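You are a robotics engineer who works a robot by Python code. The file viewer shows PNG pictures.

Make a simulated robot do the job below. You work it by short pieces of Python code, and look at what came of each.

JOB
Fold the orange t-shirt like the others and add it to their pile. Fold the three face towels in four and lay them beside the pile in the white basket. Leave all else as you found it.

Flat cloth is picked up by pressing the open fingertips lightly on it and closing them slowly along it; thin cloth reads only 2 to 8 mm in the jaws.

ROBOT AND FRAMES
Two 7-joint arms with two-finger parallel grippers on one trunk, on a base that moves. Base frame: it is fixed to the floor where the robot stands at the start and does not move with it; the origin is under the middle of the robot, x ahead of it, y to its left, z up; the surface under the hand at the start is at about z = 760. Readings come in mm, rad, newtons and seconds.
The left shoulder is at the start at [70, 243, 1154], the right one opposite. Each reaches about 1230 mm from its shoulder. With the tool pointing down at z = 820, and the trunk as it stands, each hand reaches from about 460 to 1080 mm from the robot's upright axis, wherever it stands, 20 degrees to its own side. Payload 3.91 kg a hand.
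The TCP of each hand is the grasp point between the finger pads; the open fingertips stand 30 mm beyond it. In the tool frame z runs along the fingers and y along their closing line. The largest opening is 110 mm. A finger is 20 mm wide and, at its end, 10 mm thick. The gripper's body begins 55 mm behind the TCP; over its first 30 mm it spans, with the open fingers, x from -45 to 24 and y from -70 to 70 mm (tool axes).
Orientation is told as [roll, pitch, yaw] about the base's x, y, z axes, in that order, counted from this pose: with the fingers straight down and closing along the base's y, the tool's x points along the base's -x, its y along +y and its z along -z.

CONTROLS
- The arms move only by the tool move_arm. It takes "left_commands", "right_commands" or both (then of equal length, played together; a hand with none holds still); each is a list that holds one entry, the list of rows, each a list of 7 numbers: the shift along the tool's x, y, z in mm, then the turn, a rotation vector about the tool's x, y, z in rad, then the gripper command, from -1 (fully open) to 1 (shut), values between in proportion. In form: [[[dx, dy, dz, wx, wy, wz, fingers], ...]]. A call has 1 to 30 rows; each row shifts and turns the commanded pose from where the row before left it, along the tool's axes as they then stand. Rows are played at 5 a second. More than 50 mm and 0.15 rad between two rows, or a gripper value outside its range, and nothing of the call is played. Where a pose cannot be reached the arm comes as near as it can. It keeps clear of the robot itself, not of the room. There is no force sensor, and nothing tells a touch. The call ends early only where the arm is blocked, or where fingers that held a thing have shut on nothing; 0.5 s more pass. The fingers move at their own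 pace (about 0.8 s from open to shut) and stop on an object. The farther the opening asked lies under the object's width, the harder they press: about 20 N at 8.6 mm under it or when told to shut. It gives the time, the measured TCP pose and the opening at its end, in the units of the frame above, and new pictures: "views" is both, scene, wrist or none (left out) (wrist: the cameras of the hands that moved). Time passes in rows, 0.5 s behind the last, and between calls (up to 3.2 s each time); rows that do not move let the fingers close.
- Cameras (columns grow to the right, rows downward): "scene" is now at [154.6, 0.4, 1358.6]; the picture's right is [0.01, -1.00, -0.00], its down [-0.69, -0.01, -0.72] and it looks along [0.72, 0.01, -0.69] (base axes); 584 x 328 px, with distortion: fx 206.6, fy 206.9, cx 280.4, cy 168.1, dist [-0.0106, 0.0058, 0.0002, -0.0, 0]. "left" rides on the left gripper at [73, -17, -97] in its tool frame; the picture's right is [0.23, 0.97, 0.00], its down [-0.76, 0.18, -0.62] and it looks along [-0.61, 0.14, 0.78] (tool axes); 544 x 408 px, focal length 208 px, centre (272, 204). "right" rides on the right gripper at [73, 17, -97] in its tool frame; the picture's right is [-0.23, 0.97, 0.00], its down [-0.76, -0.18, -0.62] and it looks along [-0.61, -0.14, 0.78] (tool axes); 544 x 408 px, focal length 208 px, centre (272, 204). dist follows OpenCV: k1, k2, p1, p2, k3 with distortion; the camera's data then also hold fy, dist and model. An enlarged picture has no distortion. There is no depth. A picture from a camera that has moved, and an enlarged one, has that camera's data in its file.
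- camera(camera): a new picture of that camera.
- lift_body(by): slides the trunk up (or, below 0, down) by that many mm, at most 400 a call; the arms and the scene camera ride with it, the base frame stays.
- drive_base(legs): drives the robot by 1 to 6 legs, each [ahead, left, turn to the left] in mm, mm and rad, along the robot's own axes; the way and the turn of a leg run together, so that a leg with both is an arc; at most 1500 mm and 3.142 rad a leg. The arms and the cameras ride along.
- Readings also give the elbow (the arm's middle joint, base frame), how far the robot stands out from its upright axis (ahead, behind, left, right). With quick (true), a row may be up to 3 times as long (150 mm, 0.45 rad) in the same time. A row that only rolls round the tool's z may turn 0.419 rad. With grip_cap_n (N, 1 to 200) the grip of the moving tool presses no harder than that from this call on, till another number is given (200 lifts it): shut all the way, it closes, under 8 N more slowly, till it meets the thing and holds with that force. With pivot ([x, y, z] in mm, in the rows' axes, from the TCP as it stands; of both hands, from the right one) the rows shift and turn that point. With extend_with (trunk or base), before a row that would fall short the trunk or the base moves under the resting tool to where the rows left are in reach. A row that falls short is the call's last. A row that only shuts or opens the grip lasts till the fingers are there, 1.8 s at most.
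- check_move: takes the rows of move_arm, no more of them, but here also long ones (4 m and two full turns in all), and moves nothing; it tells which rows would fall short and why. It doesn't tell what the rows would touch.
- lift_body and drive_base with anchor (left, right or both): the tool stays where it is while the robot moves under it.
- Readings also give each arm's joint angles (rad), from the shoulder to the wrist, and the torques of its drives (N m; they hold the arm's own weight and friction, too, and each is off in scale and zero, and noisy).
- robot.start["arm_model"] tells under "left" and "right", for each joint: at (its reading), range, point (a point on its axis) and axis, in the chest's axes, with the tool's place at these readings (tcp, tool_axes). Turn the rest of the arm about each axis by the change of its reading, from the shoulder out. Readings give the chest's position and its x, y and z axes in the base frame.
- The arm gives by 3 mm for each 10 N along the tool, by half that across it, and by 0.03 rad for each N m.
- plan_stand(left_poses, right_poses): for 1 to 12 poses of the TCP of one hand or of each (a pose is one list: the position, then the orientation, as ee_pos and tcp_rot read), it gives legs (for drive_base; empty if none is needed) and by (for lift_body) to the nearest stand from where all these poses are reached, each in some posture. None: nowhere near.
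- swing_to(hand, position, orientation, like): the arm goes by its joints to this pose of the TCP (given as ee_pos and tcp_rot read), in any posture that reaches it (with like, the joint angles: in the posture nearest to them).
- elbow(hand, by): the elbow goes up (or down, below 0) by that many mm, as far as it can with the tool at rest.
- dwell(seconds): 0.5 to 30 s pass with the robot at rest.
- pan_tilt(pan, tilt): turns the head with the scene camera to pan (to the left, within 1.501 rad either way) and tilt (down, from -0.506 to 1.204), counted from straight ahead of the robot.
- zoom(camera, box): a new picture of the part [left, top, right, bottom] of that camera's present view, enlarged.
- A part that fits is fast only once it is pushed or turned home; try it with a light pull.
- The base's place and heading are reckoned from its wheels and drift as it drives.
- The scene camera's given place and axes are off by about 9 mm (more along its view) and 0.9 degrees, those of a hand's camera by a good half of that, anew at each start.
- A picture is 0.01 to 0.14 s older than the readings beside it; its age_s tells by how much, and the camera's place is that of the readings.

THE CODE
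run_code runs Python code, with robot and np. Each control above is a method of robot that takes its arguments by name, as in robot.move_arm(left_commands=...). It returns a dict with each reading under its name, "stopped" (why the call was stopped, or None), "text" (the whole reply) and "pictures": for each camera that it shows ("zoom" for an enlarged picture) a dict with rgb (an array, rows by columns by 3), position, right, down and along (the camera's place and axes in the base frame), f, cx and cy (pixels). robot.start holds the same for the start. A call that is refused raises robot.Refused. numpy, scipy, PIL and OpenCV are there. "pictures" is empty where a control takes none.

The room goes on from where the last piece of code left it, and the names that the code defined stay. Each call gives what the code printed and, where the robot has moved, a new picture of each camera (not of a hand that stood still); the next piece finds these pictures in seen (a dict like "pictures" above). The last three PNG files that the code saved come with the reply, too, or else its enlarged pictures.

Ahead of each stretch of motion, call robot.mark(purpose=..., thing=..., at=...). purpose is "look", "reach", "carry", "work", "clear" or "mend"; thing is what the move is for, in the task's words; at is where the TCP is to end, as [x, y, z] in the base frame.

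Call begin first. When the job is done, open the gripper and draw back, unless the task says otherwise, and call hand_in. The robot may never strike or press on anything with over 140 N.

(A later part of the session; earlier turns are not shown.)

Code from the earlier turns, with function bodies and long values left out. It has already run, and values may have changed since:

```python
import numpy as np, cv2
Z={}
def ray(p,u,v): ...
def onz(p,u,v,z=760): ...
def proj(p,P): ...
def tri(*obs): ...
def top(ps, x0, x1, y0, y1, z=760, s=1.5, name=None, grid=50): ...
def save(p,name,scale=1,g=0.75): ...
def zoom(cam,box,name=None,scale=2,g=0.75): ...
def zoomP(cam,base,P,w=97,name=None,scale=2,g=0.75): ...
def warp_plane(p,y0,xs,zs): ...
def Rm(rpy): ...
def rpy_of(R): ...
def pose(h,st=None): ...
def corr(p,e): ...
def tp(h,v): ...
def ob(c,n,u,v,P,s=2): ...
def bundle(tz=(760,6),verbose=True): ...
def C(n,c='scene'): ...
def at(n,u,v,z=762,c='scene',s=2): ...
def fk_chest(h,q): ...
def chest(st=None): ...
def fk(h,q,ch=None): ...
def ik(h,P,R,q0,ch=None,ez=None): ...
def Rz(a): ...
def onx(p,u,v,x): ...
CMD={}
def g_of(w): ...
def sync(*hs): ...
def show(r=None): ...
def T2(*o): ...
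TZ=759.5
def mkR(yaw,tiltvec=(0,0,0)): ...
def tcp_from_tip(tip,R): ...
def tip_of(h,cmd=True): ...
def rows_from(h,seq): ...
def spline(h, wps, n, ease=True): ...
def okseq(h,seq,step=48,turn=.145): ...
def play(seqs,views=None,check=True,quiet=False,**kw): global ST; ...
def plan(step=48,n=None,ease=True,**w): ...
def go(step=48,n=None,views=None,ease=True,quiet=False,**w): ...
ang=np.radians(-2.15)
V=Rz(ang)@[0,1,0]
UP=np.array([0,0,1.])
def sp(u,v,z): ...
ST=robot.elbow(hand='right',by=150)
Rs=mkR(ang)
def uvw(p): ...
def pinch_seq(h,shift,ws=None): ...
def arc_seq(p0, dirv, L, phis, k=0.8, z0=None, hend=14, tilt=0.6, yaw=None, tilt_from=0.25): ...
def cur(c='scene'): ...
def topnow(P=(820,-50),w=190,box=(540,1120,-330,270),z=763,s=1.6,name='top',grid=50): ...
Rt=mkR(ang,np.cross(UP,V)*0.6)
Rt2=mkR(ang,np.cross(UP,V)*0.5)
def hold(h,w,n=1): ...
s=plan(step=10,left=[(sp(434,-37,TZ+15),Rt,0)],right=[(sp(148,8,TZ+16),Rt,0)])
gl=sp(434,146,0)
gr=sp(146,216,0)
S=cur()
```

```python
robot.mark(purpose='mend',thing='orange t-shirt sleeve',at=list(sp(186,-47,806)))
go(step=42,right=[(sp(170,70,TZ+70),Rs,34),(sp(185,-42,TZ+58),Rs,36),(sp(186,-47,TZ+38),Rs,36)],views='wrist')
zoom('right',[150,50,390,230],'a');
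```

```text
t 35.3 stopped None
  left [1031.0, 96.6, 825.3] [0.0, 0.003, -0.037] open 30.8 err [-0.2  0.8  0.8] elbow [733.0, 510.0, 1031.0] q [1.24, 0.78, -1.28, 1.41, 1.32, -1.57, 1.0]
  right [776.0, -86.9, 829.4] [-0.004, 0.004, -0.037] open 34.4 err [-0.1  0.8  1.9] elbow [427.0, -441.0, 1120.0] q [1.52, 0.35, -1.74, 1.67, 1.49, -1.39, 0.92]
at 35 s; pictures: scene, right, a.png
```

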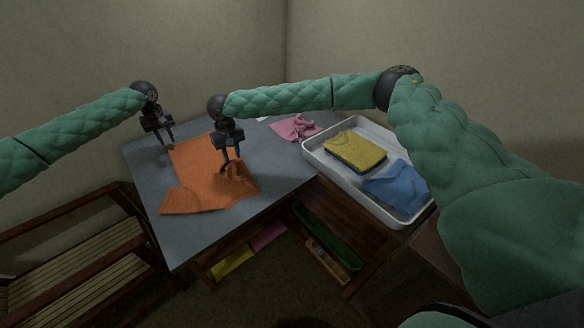

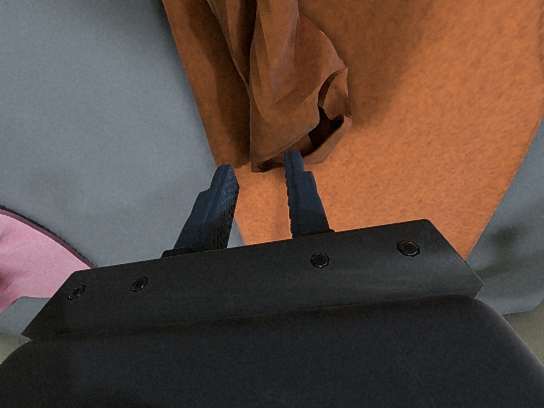

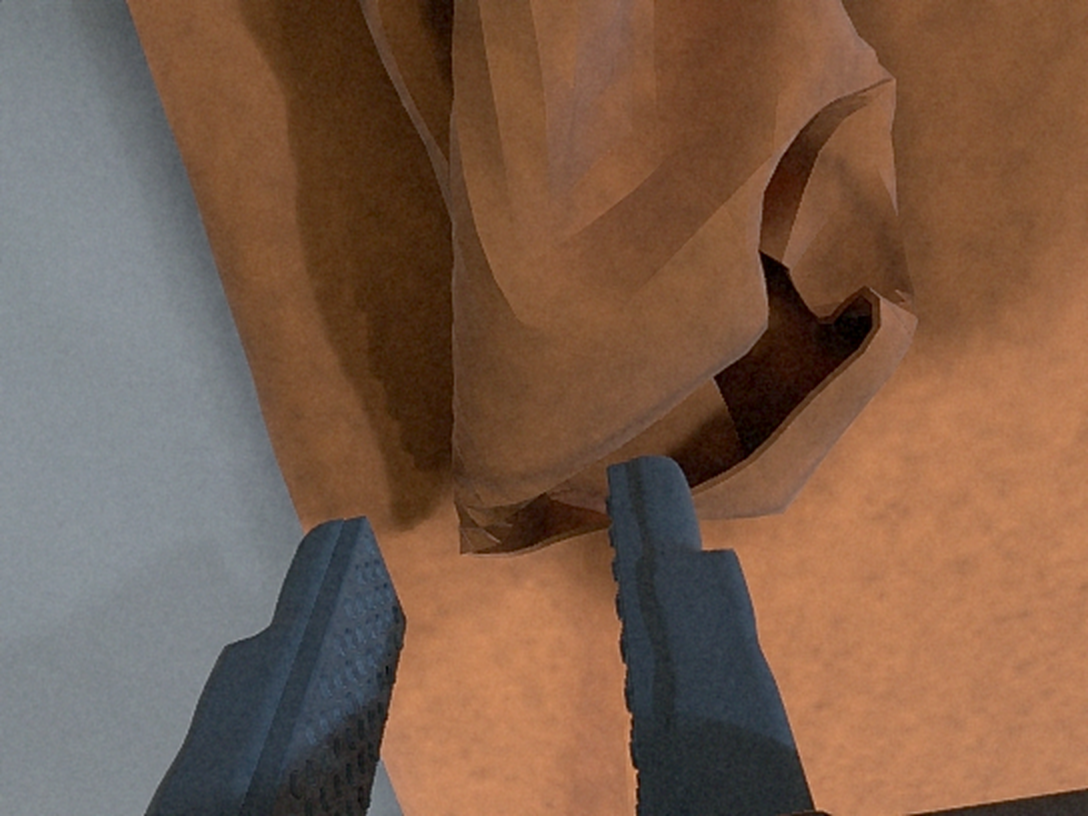

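```python
s=plan(step=12,right=[(sp(184,-48,TZ+15),Rs,36)])
P,R,_=s['right'][-1]; s['right']+=[(P,R,w) for w in (26,16,0,0)]
play(s,views='wrist'); zoom('right',[150,50,390,230],'a')
if ST['right_opening']>1.0:
    go(step=22,right=[(sp(180,-30,TZ+36),mkR(ang,np.cross(UP,V)*0.15),0),(sp(166,15,TZ+38),mkR(ang,np.cross(UP,V)*0.4),0),(sp(155,48,TZ+22),Rt2,0)],views='both')
    zoom('right',[100,30,400,255],'b'); topnow()
```

```text
t 38.1 stopped None
  left [1031.0, 96.8, 825.4] [0.0, 0.002, -0.037] open 30.8 err [-0.2  1.   0.9] elbow [733.0, 509.0, 1033.0] q [1.23, 0.78, -1.28, 1.4, 1.32, -1.57, 1.0]
  right [773.5, -87.6, 806.0] [0.002, 0.003, -0.035] open 2.5 err [-0.6  1.1  1.5] elbow [426.0, -441.0, 1108.0] q [1.49, 0.35, -1.75, 1.66, 1.47, -1.36, 0.92]
t 40.4 stopped None
  left [1031.0, 96.8, 825.3] [0.0, 0.003, -0.037] open 30.8 err [-0.2  1.   0.8] elbow [734.0, 509.0, 1033.0] q [1.25, 0.78, -1.29, 1.41, 1.33, -1.57, 1.0]
  right [749.2, 23.4, 809.1] [-0.497, 0.0, -0.038] open 2.5 err [-0.   0.7  1.3] elbow [517.0, -300.0, 1153.0] q [1.59, 0.03, -1.91, 1.64, 1.38, -1.69, 1.22]
at 40 s; pictures: scene, right, a.png, b.png, top.png
```

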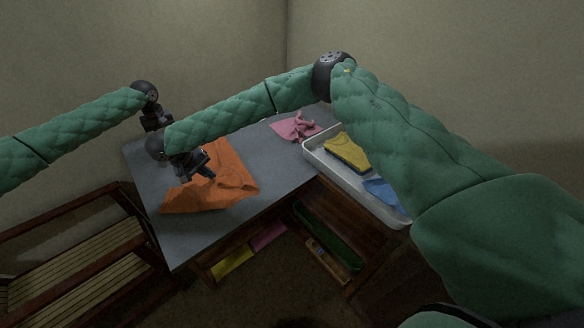

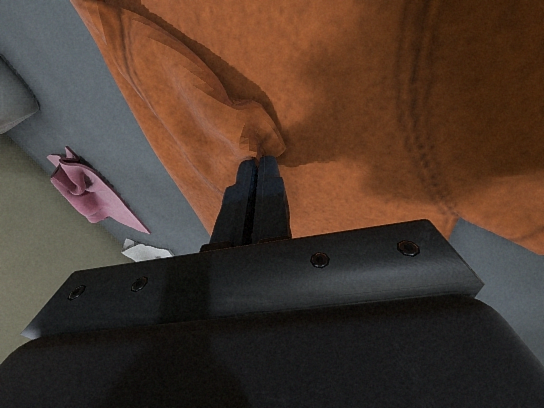

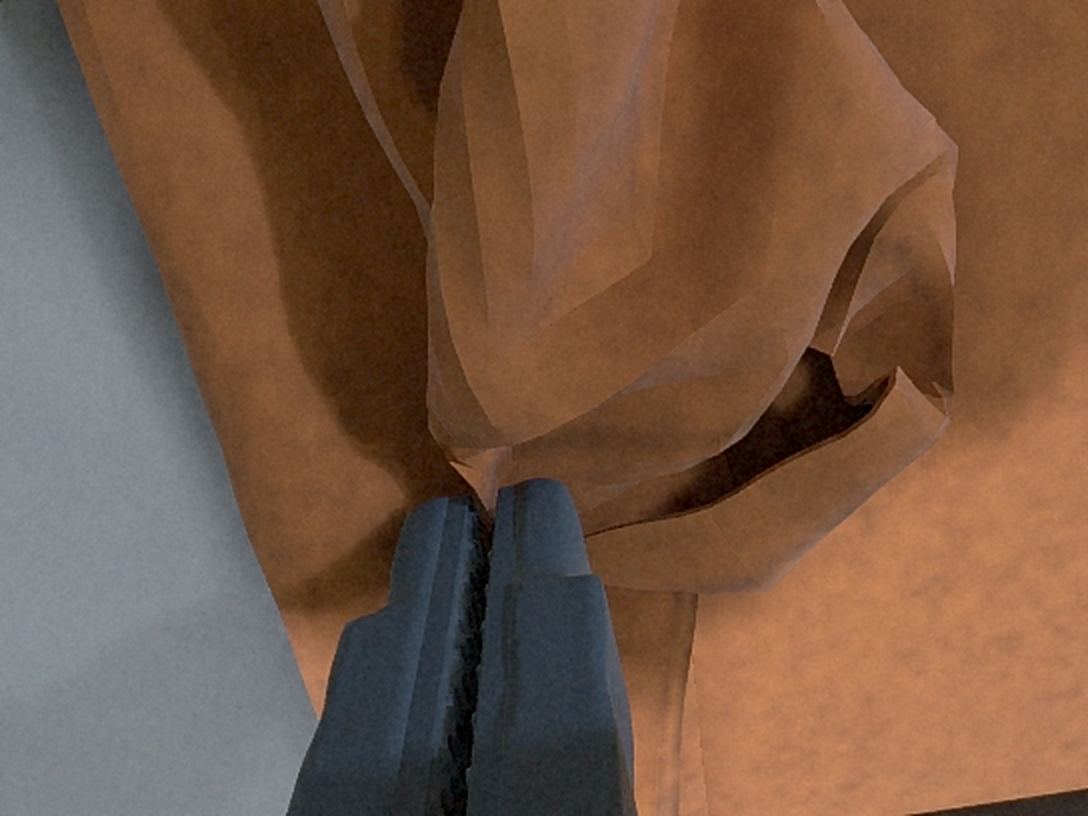

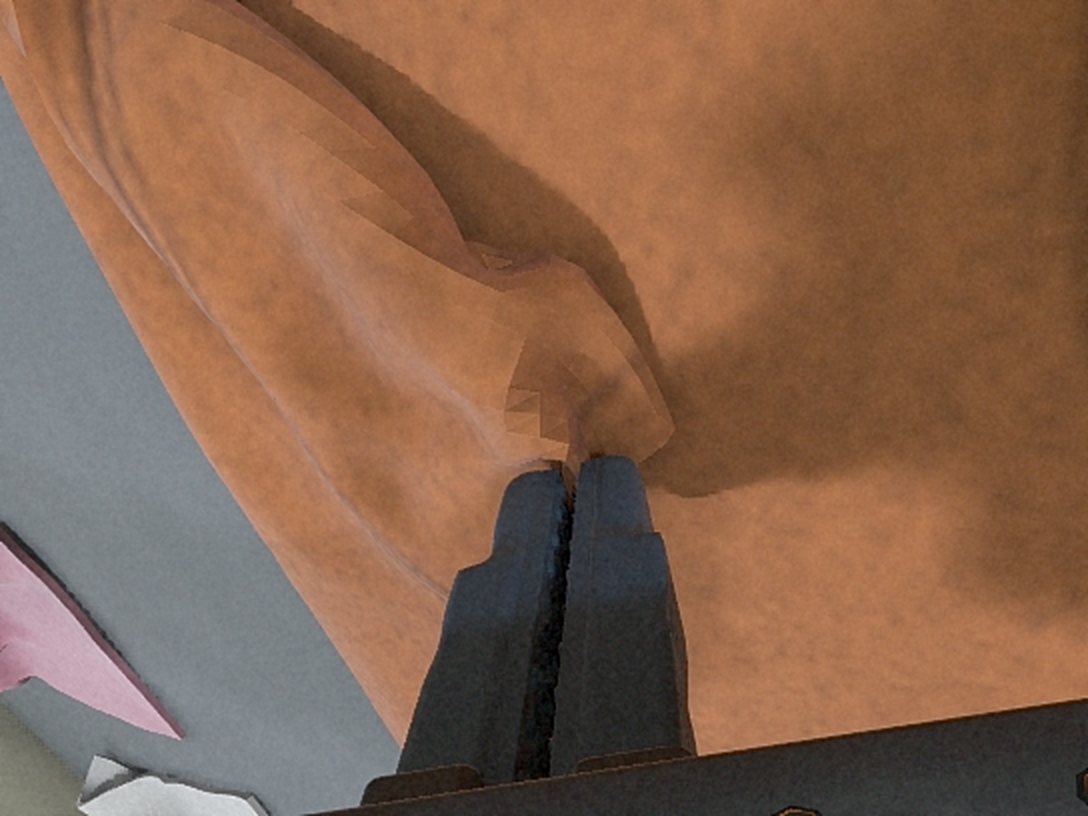

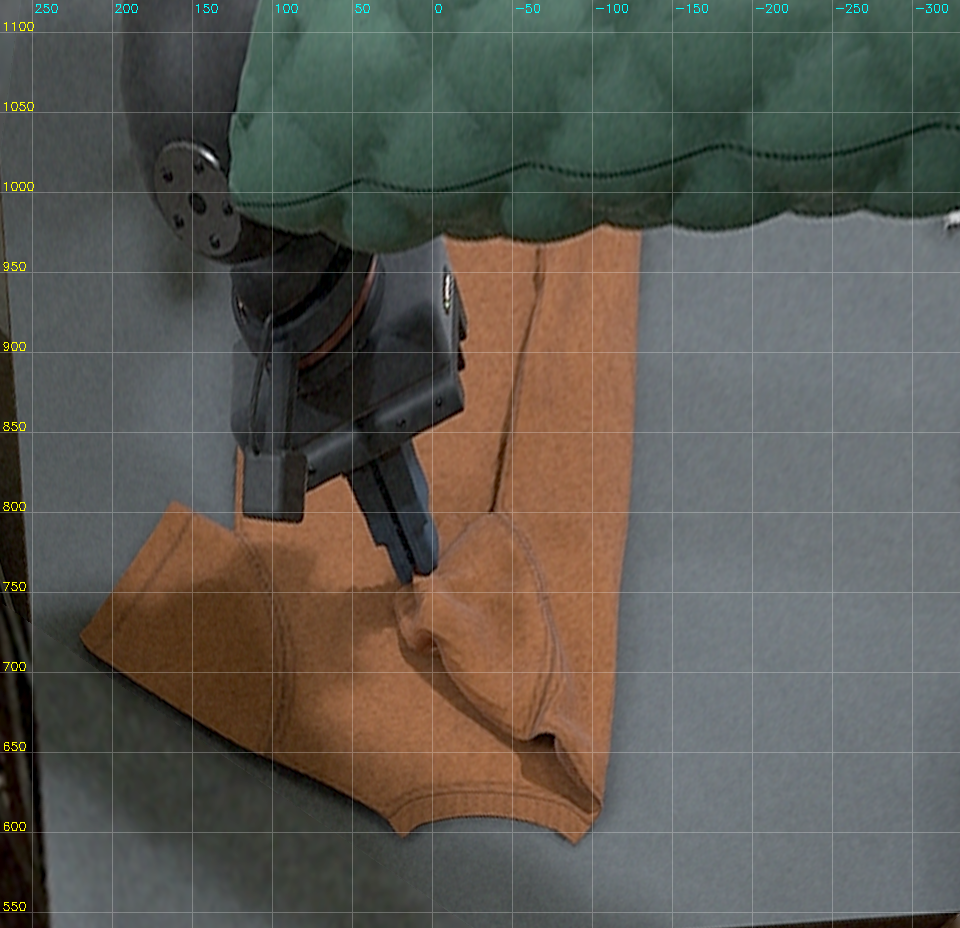

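```python
s=plan(step=14,right=[(sp(178,34,TZ+17),Rt2,0)])
s['right']+=[(s['right'][-1][0],s['right'][-1][1],24)]*2
play(s,quiet=True)
gr=sp(120,228,0)
robot.mark(purpose='reach',thing='orange t-shirt',at=list(gr+UP*790))
go(step=40,right=[(sp(175,62,TZ+48),Rt2,28),(sp(150,140,TZ+70),mkR(ang,np.cross(UP,V)*0.2),30),(gr+UP*(TZ+35),Rs,30)],views='both')
topnow(); zoom('right',[150,30,390,210],'a'); Z['L5']=cur('left')
```

```text
t 43.8 stopped None
  left [1030.9, 96.7, 825.3] [0.0, 0.002, -0.037] open 30.8 err [-0.3  0.9  0.8] elbow [734.0, 509.0, 1034.0] q [1.25, 0.78, -1.3, 1.41, 1.33, -1.57, 1.0]
  right [720.0, 191.5, 825.4] [-0.005, -0.002, -0.035] open 28.6 err [-0.5  2.   0.9] elbow [527.0, -268.0, 1093.0] q [1.46, -0.02, -1.72, 1.67, 1.44, -1.44, 1.31]
at 44 s; pictures: scene, right, top.png, a.png
```

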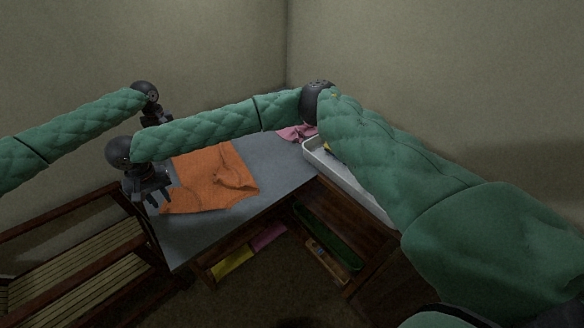

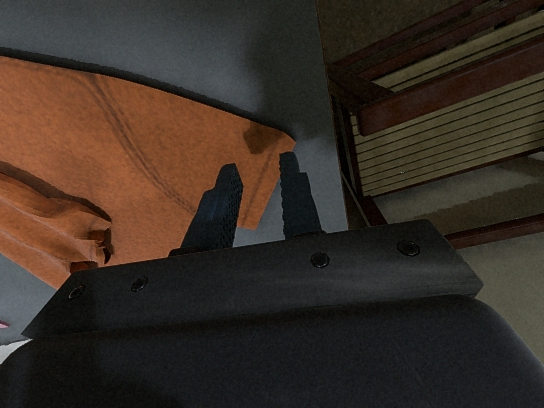

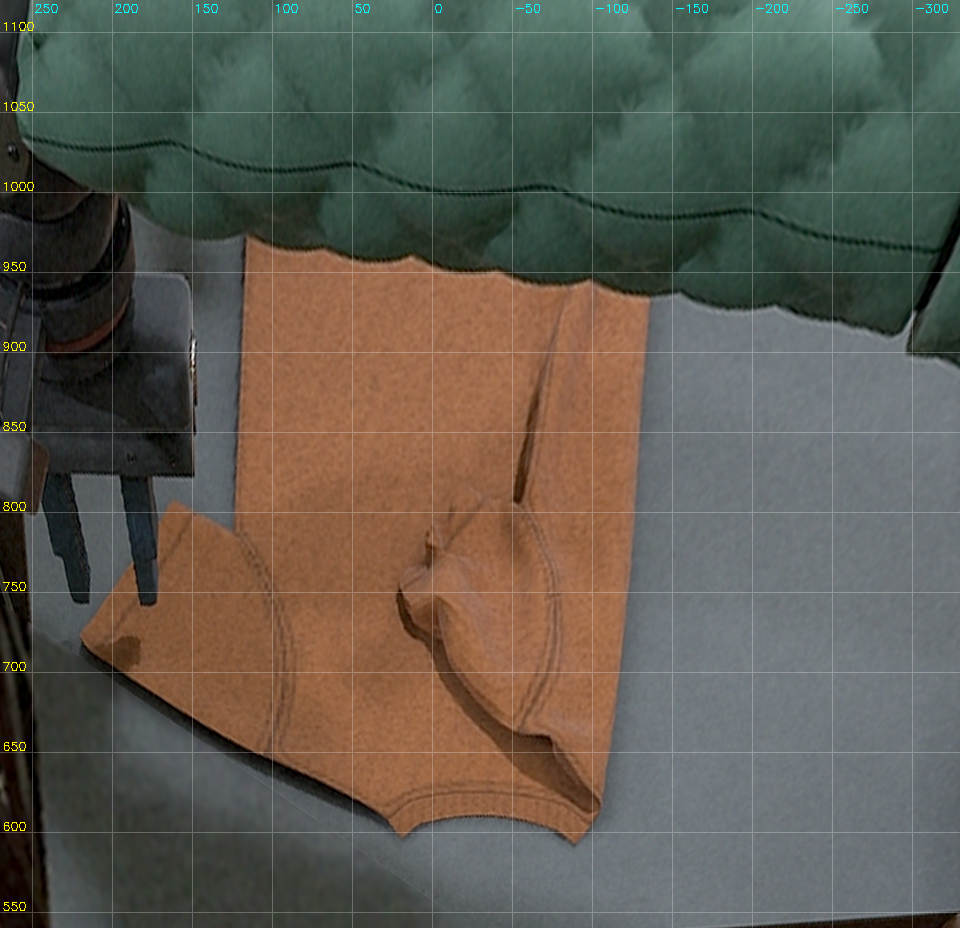

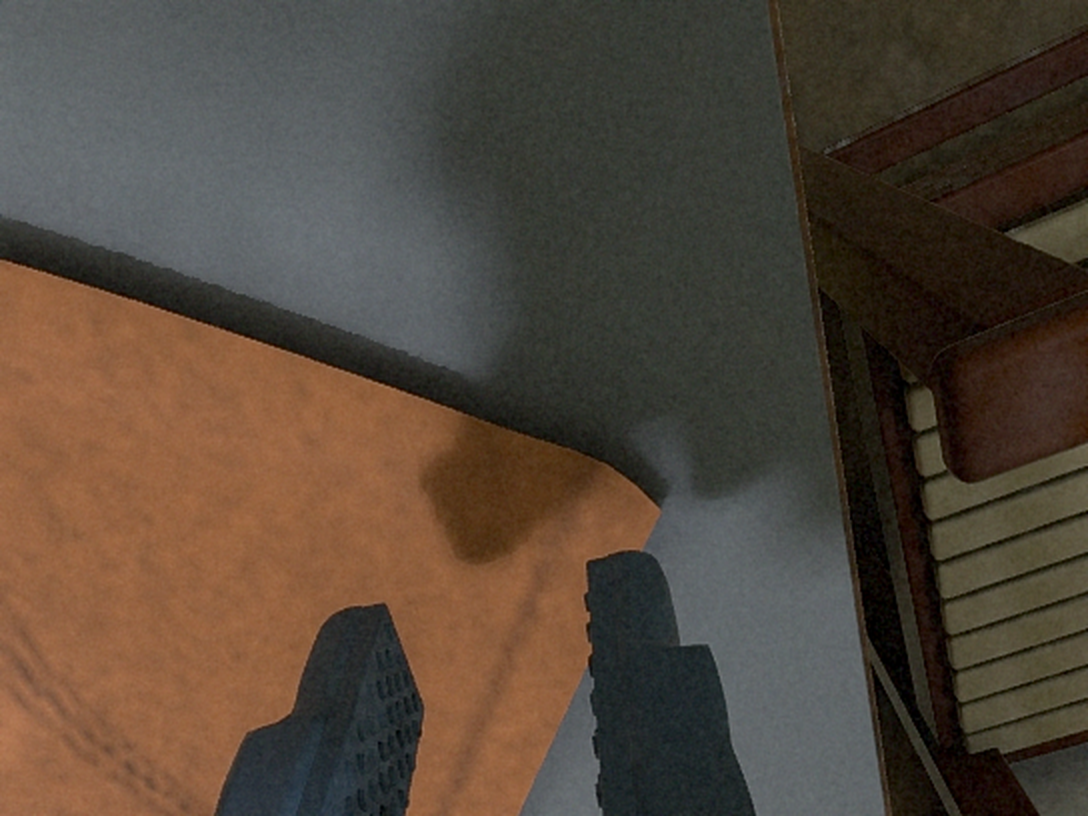

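```python
print(uvw(at('a',661,507,765,'right')),uvw(at('a',300,348,766,'right')),uvw(at('L5',287,176,764,'left',1)))
gl=sp(434,146,0); gr=sp(112,227,0)
robot.mark(purpose='reach',thing='orange t-shirt',at=list(gr+UP*790))
go(step=12,left=[(gl+UP*(TZ+10),Rs,30),(gl+UP*(TZ-1),Rs,30)],right=[(gr+UP*(TZ+10),Rs,30),(gr+UP*(TZ-1.5),Rs,30)])
robot.mark(purpose='work',thing='orange t-shirt',at=list(sp(112,-15,812)))
play({h:pinch_seq(h,-V*12) for h in('left','right')},views='wrist')
zoom('left',[190,90,360,218],'a'); zoom('right',[180,90,350,218],'b');
```

```text
[116.8 257.  765. ] [ 79.9 207.2 766. ] [452.8 165.7 764. ]
t 45.3 stopped None
  left [1030.6, 96.7, 792.5] [-0.009, -0.002, -0.037] open 29.4 err [-0.6  0.9  4. ] elbow [730.0, 507.0, 1018.0] q [1.21, 0.77, -1.3, 1.39, 1.31, -1.52, 0.99]
  right [712.0, 190.3, 792.1] [-0.005, -0.003, -0.035] open 28.6 err [-0.4  1.5  4.1] elbow [523.0, -269.0, 1071.0] q [1.43, -0.02, -1.74, 1.67, 1.4, -1.42, 1.31]
t 46.7 stopped None
  left [1030.9, 86.5, 792.9] [-0.002, 0.002, -0.035] open 2.8 err [0.2 2.7 4.4] elbow [733.0, 496.0, 1017.0] q [1.21, 0.75, -1.3, 1.37, 1.3, -1.54, 1.0]
  right [712.0, 180.0, 792.2] [0.005, 0.003, -0.035] open 1.7 err [0.  3.2 4.2] elbow [519.0, -280.0, 1070.0] q [1.42, 0.0, -1.74, 1.68, 1.4, -1.41, 1.3]
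at 47 s; pictures: scene, right, left, a.png, b.png
```

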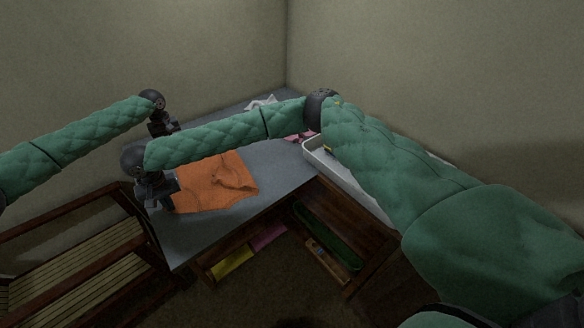

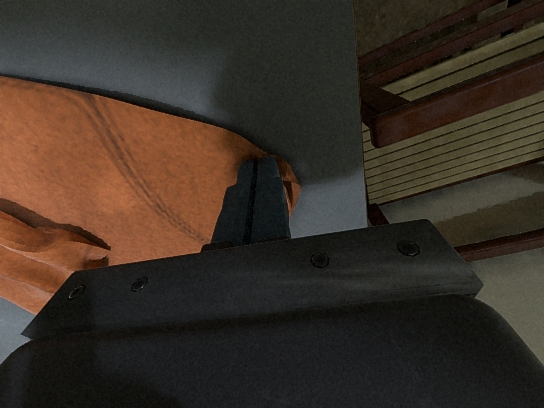

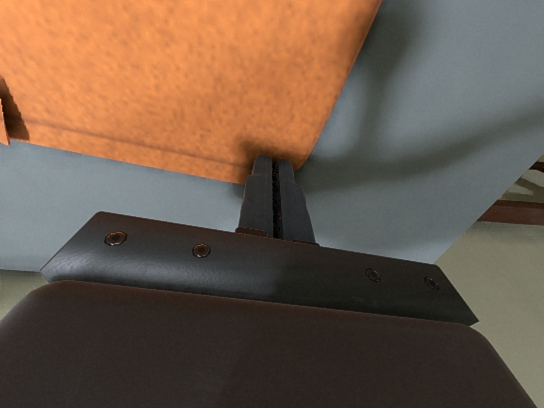

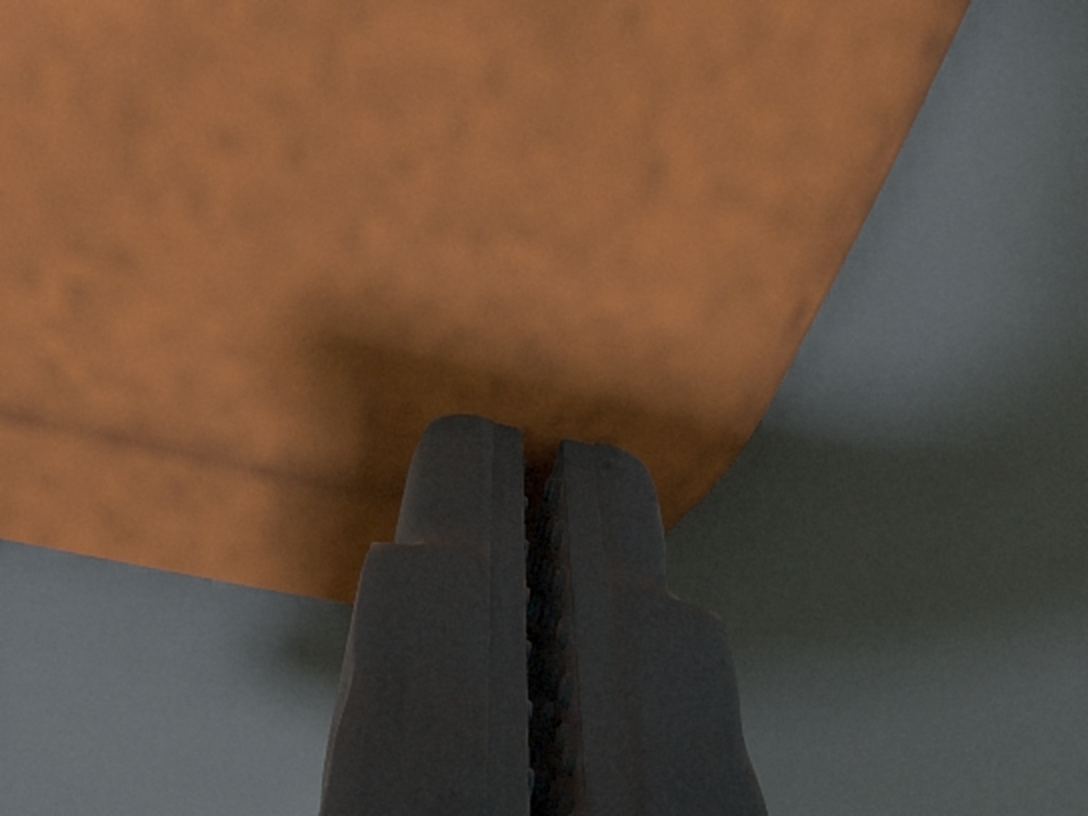

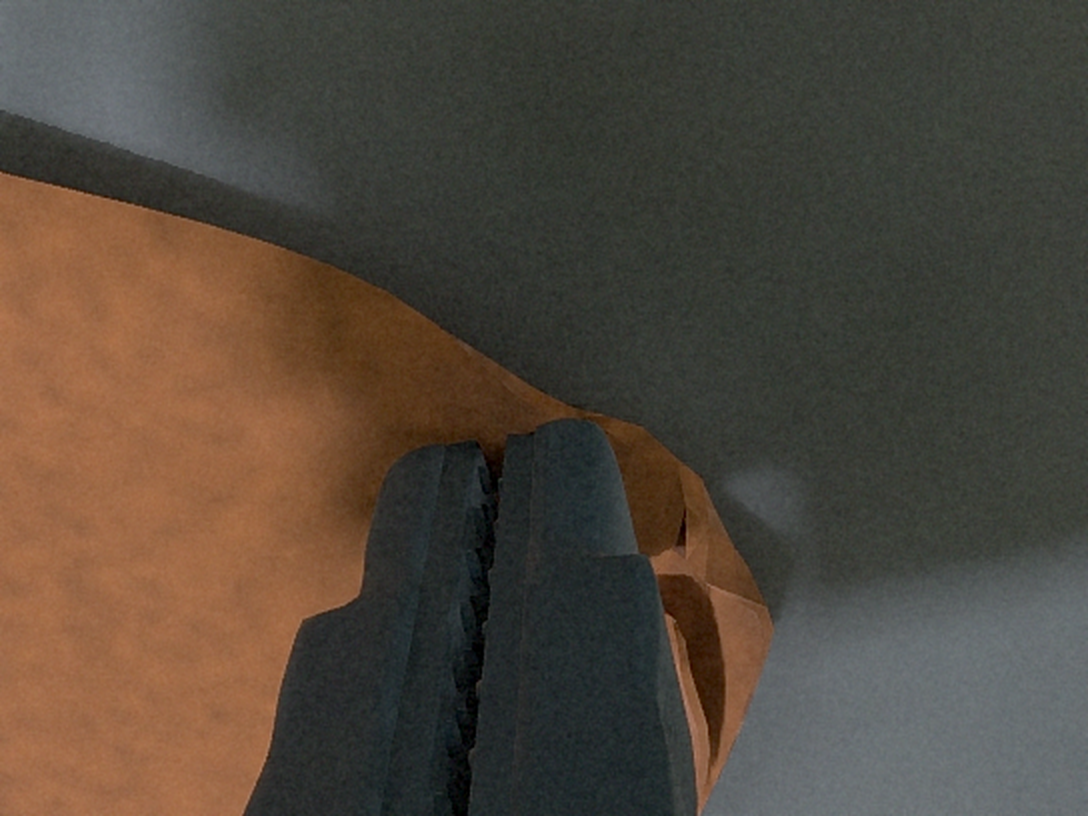

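```python
pl=tip_of('left'); pr=tip_of('right'); print(uvw(pl),uvw(pr))
phis=np.radians([8,20,35,50,65,80,95])
play({'left':arc_seq(pl,-V,43,phis,0.85,TZ+2,yaw=ang),'right':arc_seq(pr,-V,110,phis,0.88,TZ+2,yaw=ang)},views='both')
zoomP('scene',cur(),[760,60,800],130,'a'); zoom('left',[130,0,430,225],'b');
```

```text
[434.  134.  758.5] [112. 215. 758.]
t 49.4 stopped None
  left [1027.5, 28.6, 832.3] [0.258, -0.002, -0.035] open 2.5 err [-1.2 -0.9  1.5] elbow [756.1, 412.0, 1044.0] q [1.32, 0.61, -1.38, 1.28, 1.22, -1.77, 1.06]
  right [705.8, 49.3, 892.0] [0.253, -0.002, -0.037] open 0.0 err [-1.4 -0.4  1.1] elbow [436.0, -425.0, 1088.0] q [1.45, 0.31, -1.57, 1.86, 1.54, -1.34, 1.13]
at 49 s; pictures: scene, right, left, a.png, b.png
```

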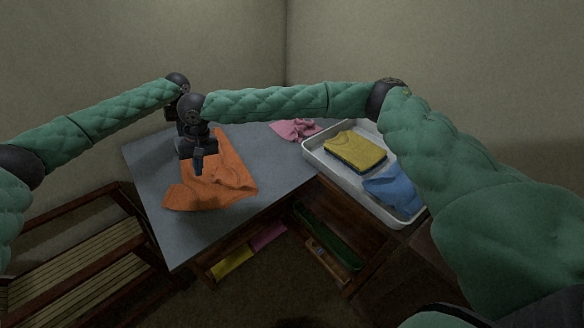

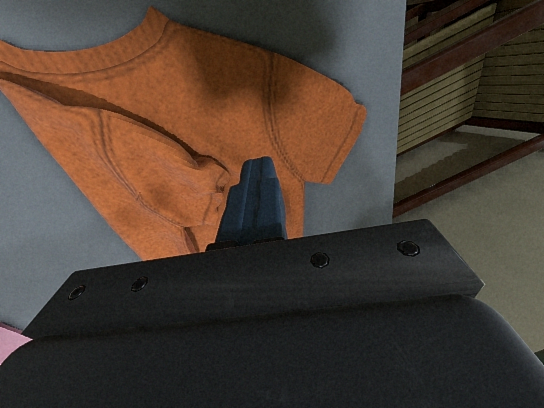

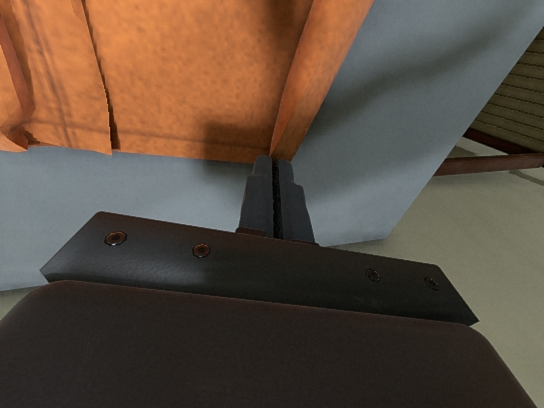

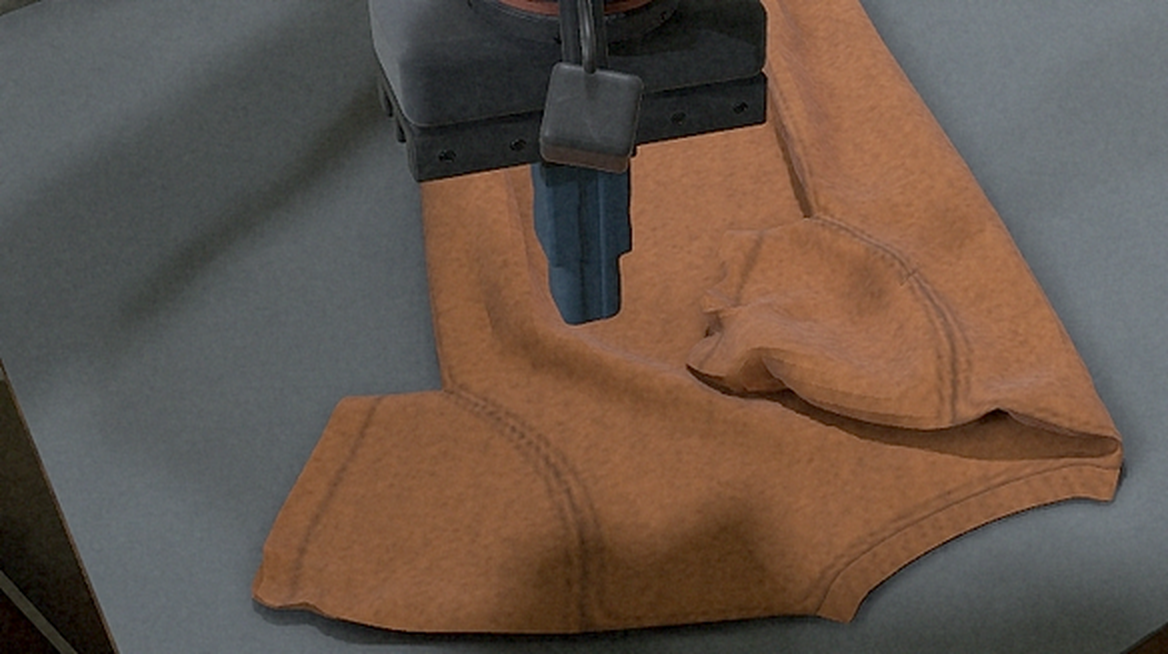

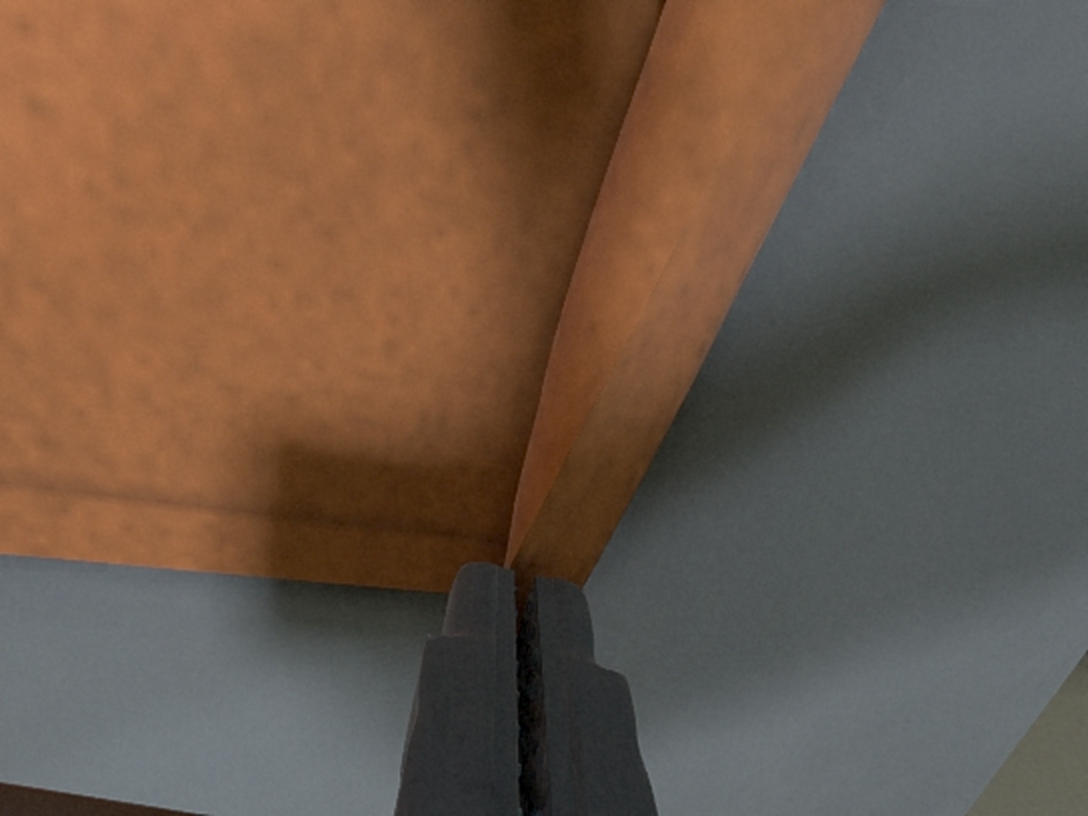

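```python
Z['R6']=seen['right']
for u,v in [(254,598),(305,607),(400,632),(590,630),(342,398),(262,550),(444,390)]: print(uvw(at('a',u,v,765)))
print('wrist')
for u,v in [(367,110),(356,101),(330,80),(330,183),(302,180)]: print(uvw(at('R6',u,v,765,'right',1)))
```

```text
[134.3 242.9 765. ]
[119.8 227.6 765. ]
[ 89.6 200.2 765. ]
[ 52.4 140.6 765. ]
[216.7 192.9 765. ]
[155.5 236.  765. ]
[198.4 156.3 765. ]
wrist
[131.2 240.4 765. ]
[117.5 226.1 765. ]
[ 89.2 196.3 765. ]
[214.4 189.9 765. ]
[194.7 151.1 765. ]
at 49 s; pictures: none, as the robot has not moved
```

```python
yw=ang+np.radians(-36); Rg=mkR(yw); tdir=Rz(yw)@[0,1,0]
gr=sp(124,204,0)
robot.mark(purpose='mend',thing='orange t-shirt sleeve',at=list(gr+UP*790))
s=plan(step=32,right=[(sp(119,175,TZ+62),mkR(yw+0.1),38),(gr+UP*(TZ+14),Rg,38)])
s['right']+=[(tcp_from_tip(gr+UP*(TZ+z),Rg),Rg,38) for z in (5,-2.5,-2.5)]
play(s,views='wrist'); zoom('right',[150,50,390,230],'a')
play({'right':pinch_seq('right',-tdir*13,[32,26,20,14,0,0])},views='wrist'); zoom('right',[150,50,390,230],'b');
```

```text
t 51.7 stopped None
  left [1027.3, 29.0, 832.2] [0.258, -0.002, -0.035] open 2.5 err [-1.4 -0.5  1.4] elbow [756.0, 411.0, 1044.0] q [1.32, 0.6, -1.38, 1.28, 1.22, -1.77, 1.06]
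  right [722.8, 165.7, 792.1] [-0.002, -0.002, -0.667] open 38.1 err [-0.8  0.3  5.1] elbow [516.0, -286.0, 1066.0] q [1.42, 0.02, -1.73, 1.67, 1.39, -1.43, 1.91]
t 53.2 stopped None
  left [1027.5, 29.0, 831.9] [0.258, 0.0, -0.035] open 2.5 err [-1.2 -0.5  1.1] elbow [756.0, 411.0, 1044.0] q [1.32, 0.6, -1.38, 1.28, 1.22, -1.77, 1.06]
  right [715.9, 156.1, 792.2] [0.002, -0.005, -0.668] open 4.5 err [0.4 0.9 5.2] elbow [511.0, -297.0, 1067.0] q [1.42, 0.04, -1.73, 1.7, 1.38, -1.43, 1.92]
at 53 s; pictures: scene, right, a.png, b.png
```

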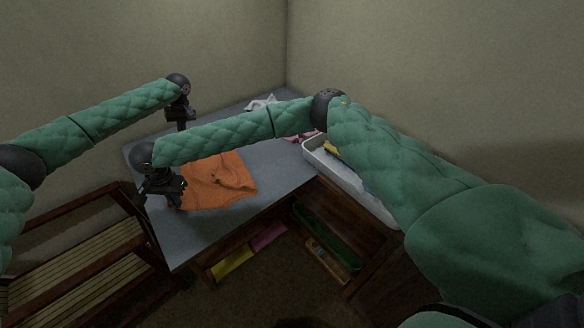

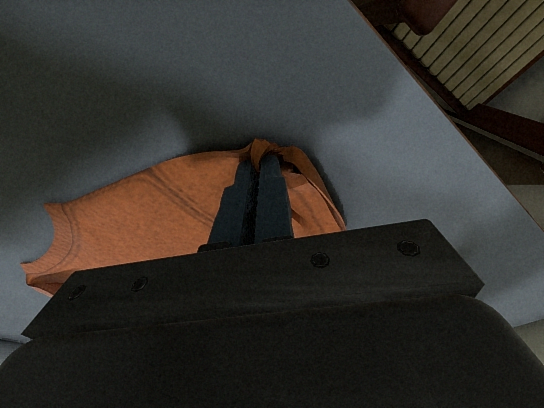

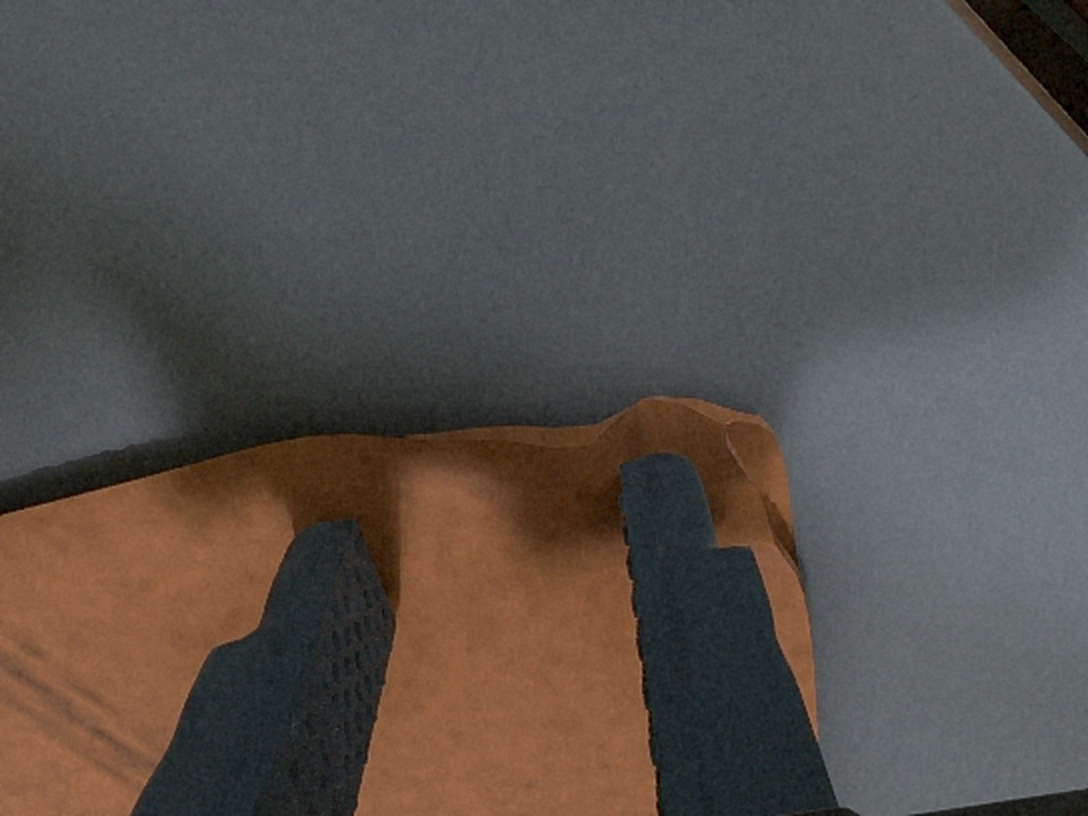

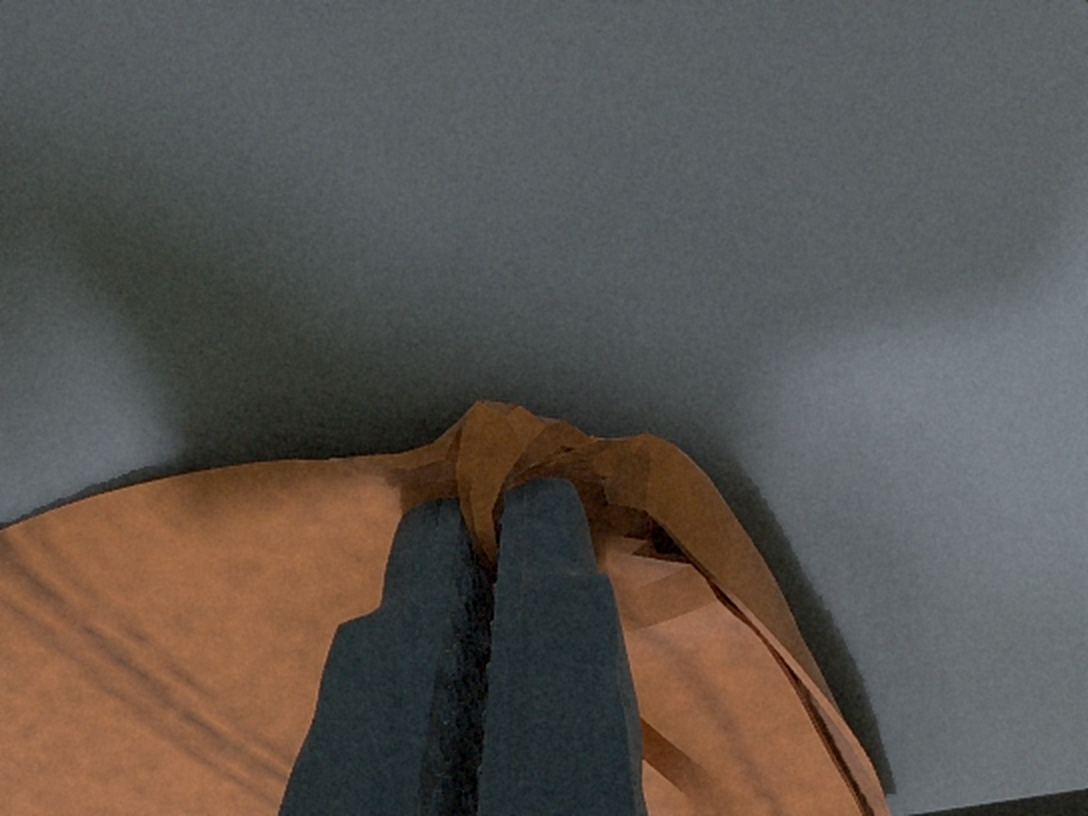

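```python
axm=np.cross(UP,-V)
def Rf(yd,t): return mkR(ang+np.radians(yd),axm*t)
robot.mark(purpose='work',thing='orange t-shirt',at=list(sp(103,-10,815)))
wr=[(sp(112,178,TZ+40),Rf(-33,0),0),(sp(106,140,TZ+82),Rf(-22,0.08),0),(sp(102,90,TZ+96),Rf(-8,0.25),0),(sp(102,38,TZ+72),Rf(8,0.42),0),(sp(103,6,TZ+32),Rf(18,0.5),0)]
sr=plan(step=32,right=wr)['right']; n=len(sr); k=n//2
sl=hold('left',0,k)+spline('left',[(sp(434,62,TZ+32),Rf(0,0.42),0),(sp(434,48,TZ+18),Rf(0,0.52),0)],n-k)
print(n,okseq('left',sl))
play({'left':sl,'right':sr},views='both')
topnow(); zoom('left',[100,0,440,255],'a'); zoom('right',[100,0,440,255],'b');
```

```text
12 True
t 56.6 stopped None
  left [1026.4, -16.8, 804.9] [0.518, -0.002, -0.038] open 2.5 err [-0.5  0.2  1.4] elbow [759.0, 321.0, 1046.0] q [1.35, 0.44, -1.51, 1.1, 1.14, -1.9, 1.04]
  right [693.5, -44.8, 819.5] [0.48, -0.148, 0.236] open 2.5 err [-1.1  1.2  1.7] elbow [340.0, -499.0, 1018.0] q [1.28, 0.52, -1.53, 1.87, 1.61, -1.14, 0.55]
at 57 s; pictures: scene, right, left, top.png, a.png, b.png
```

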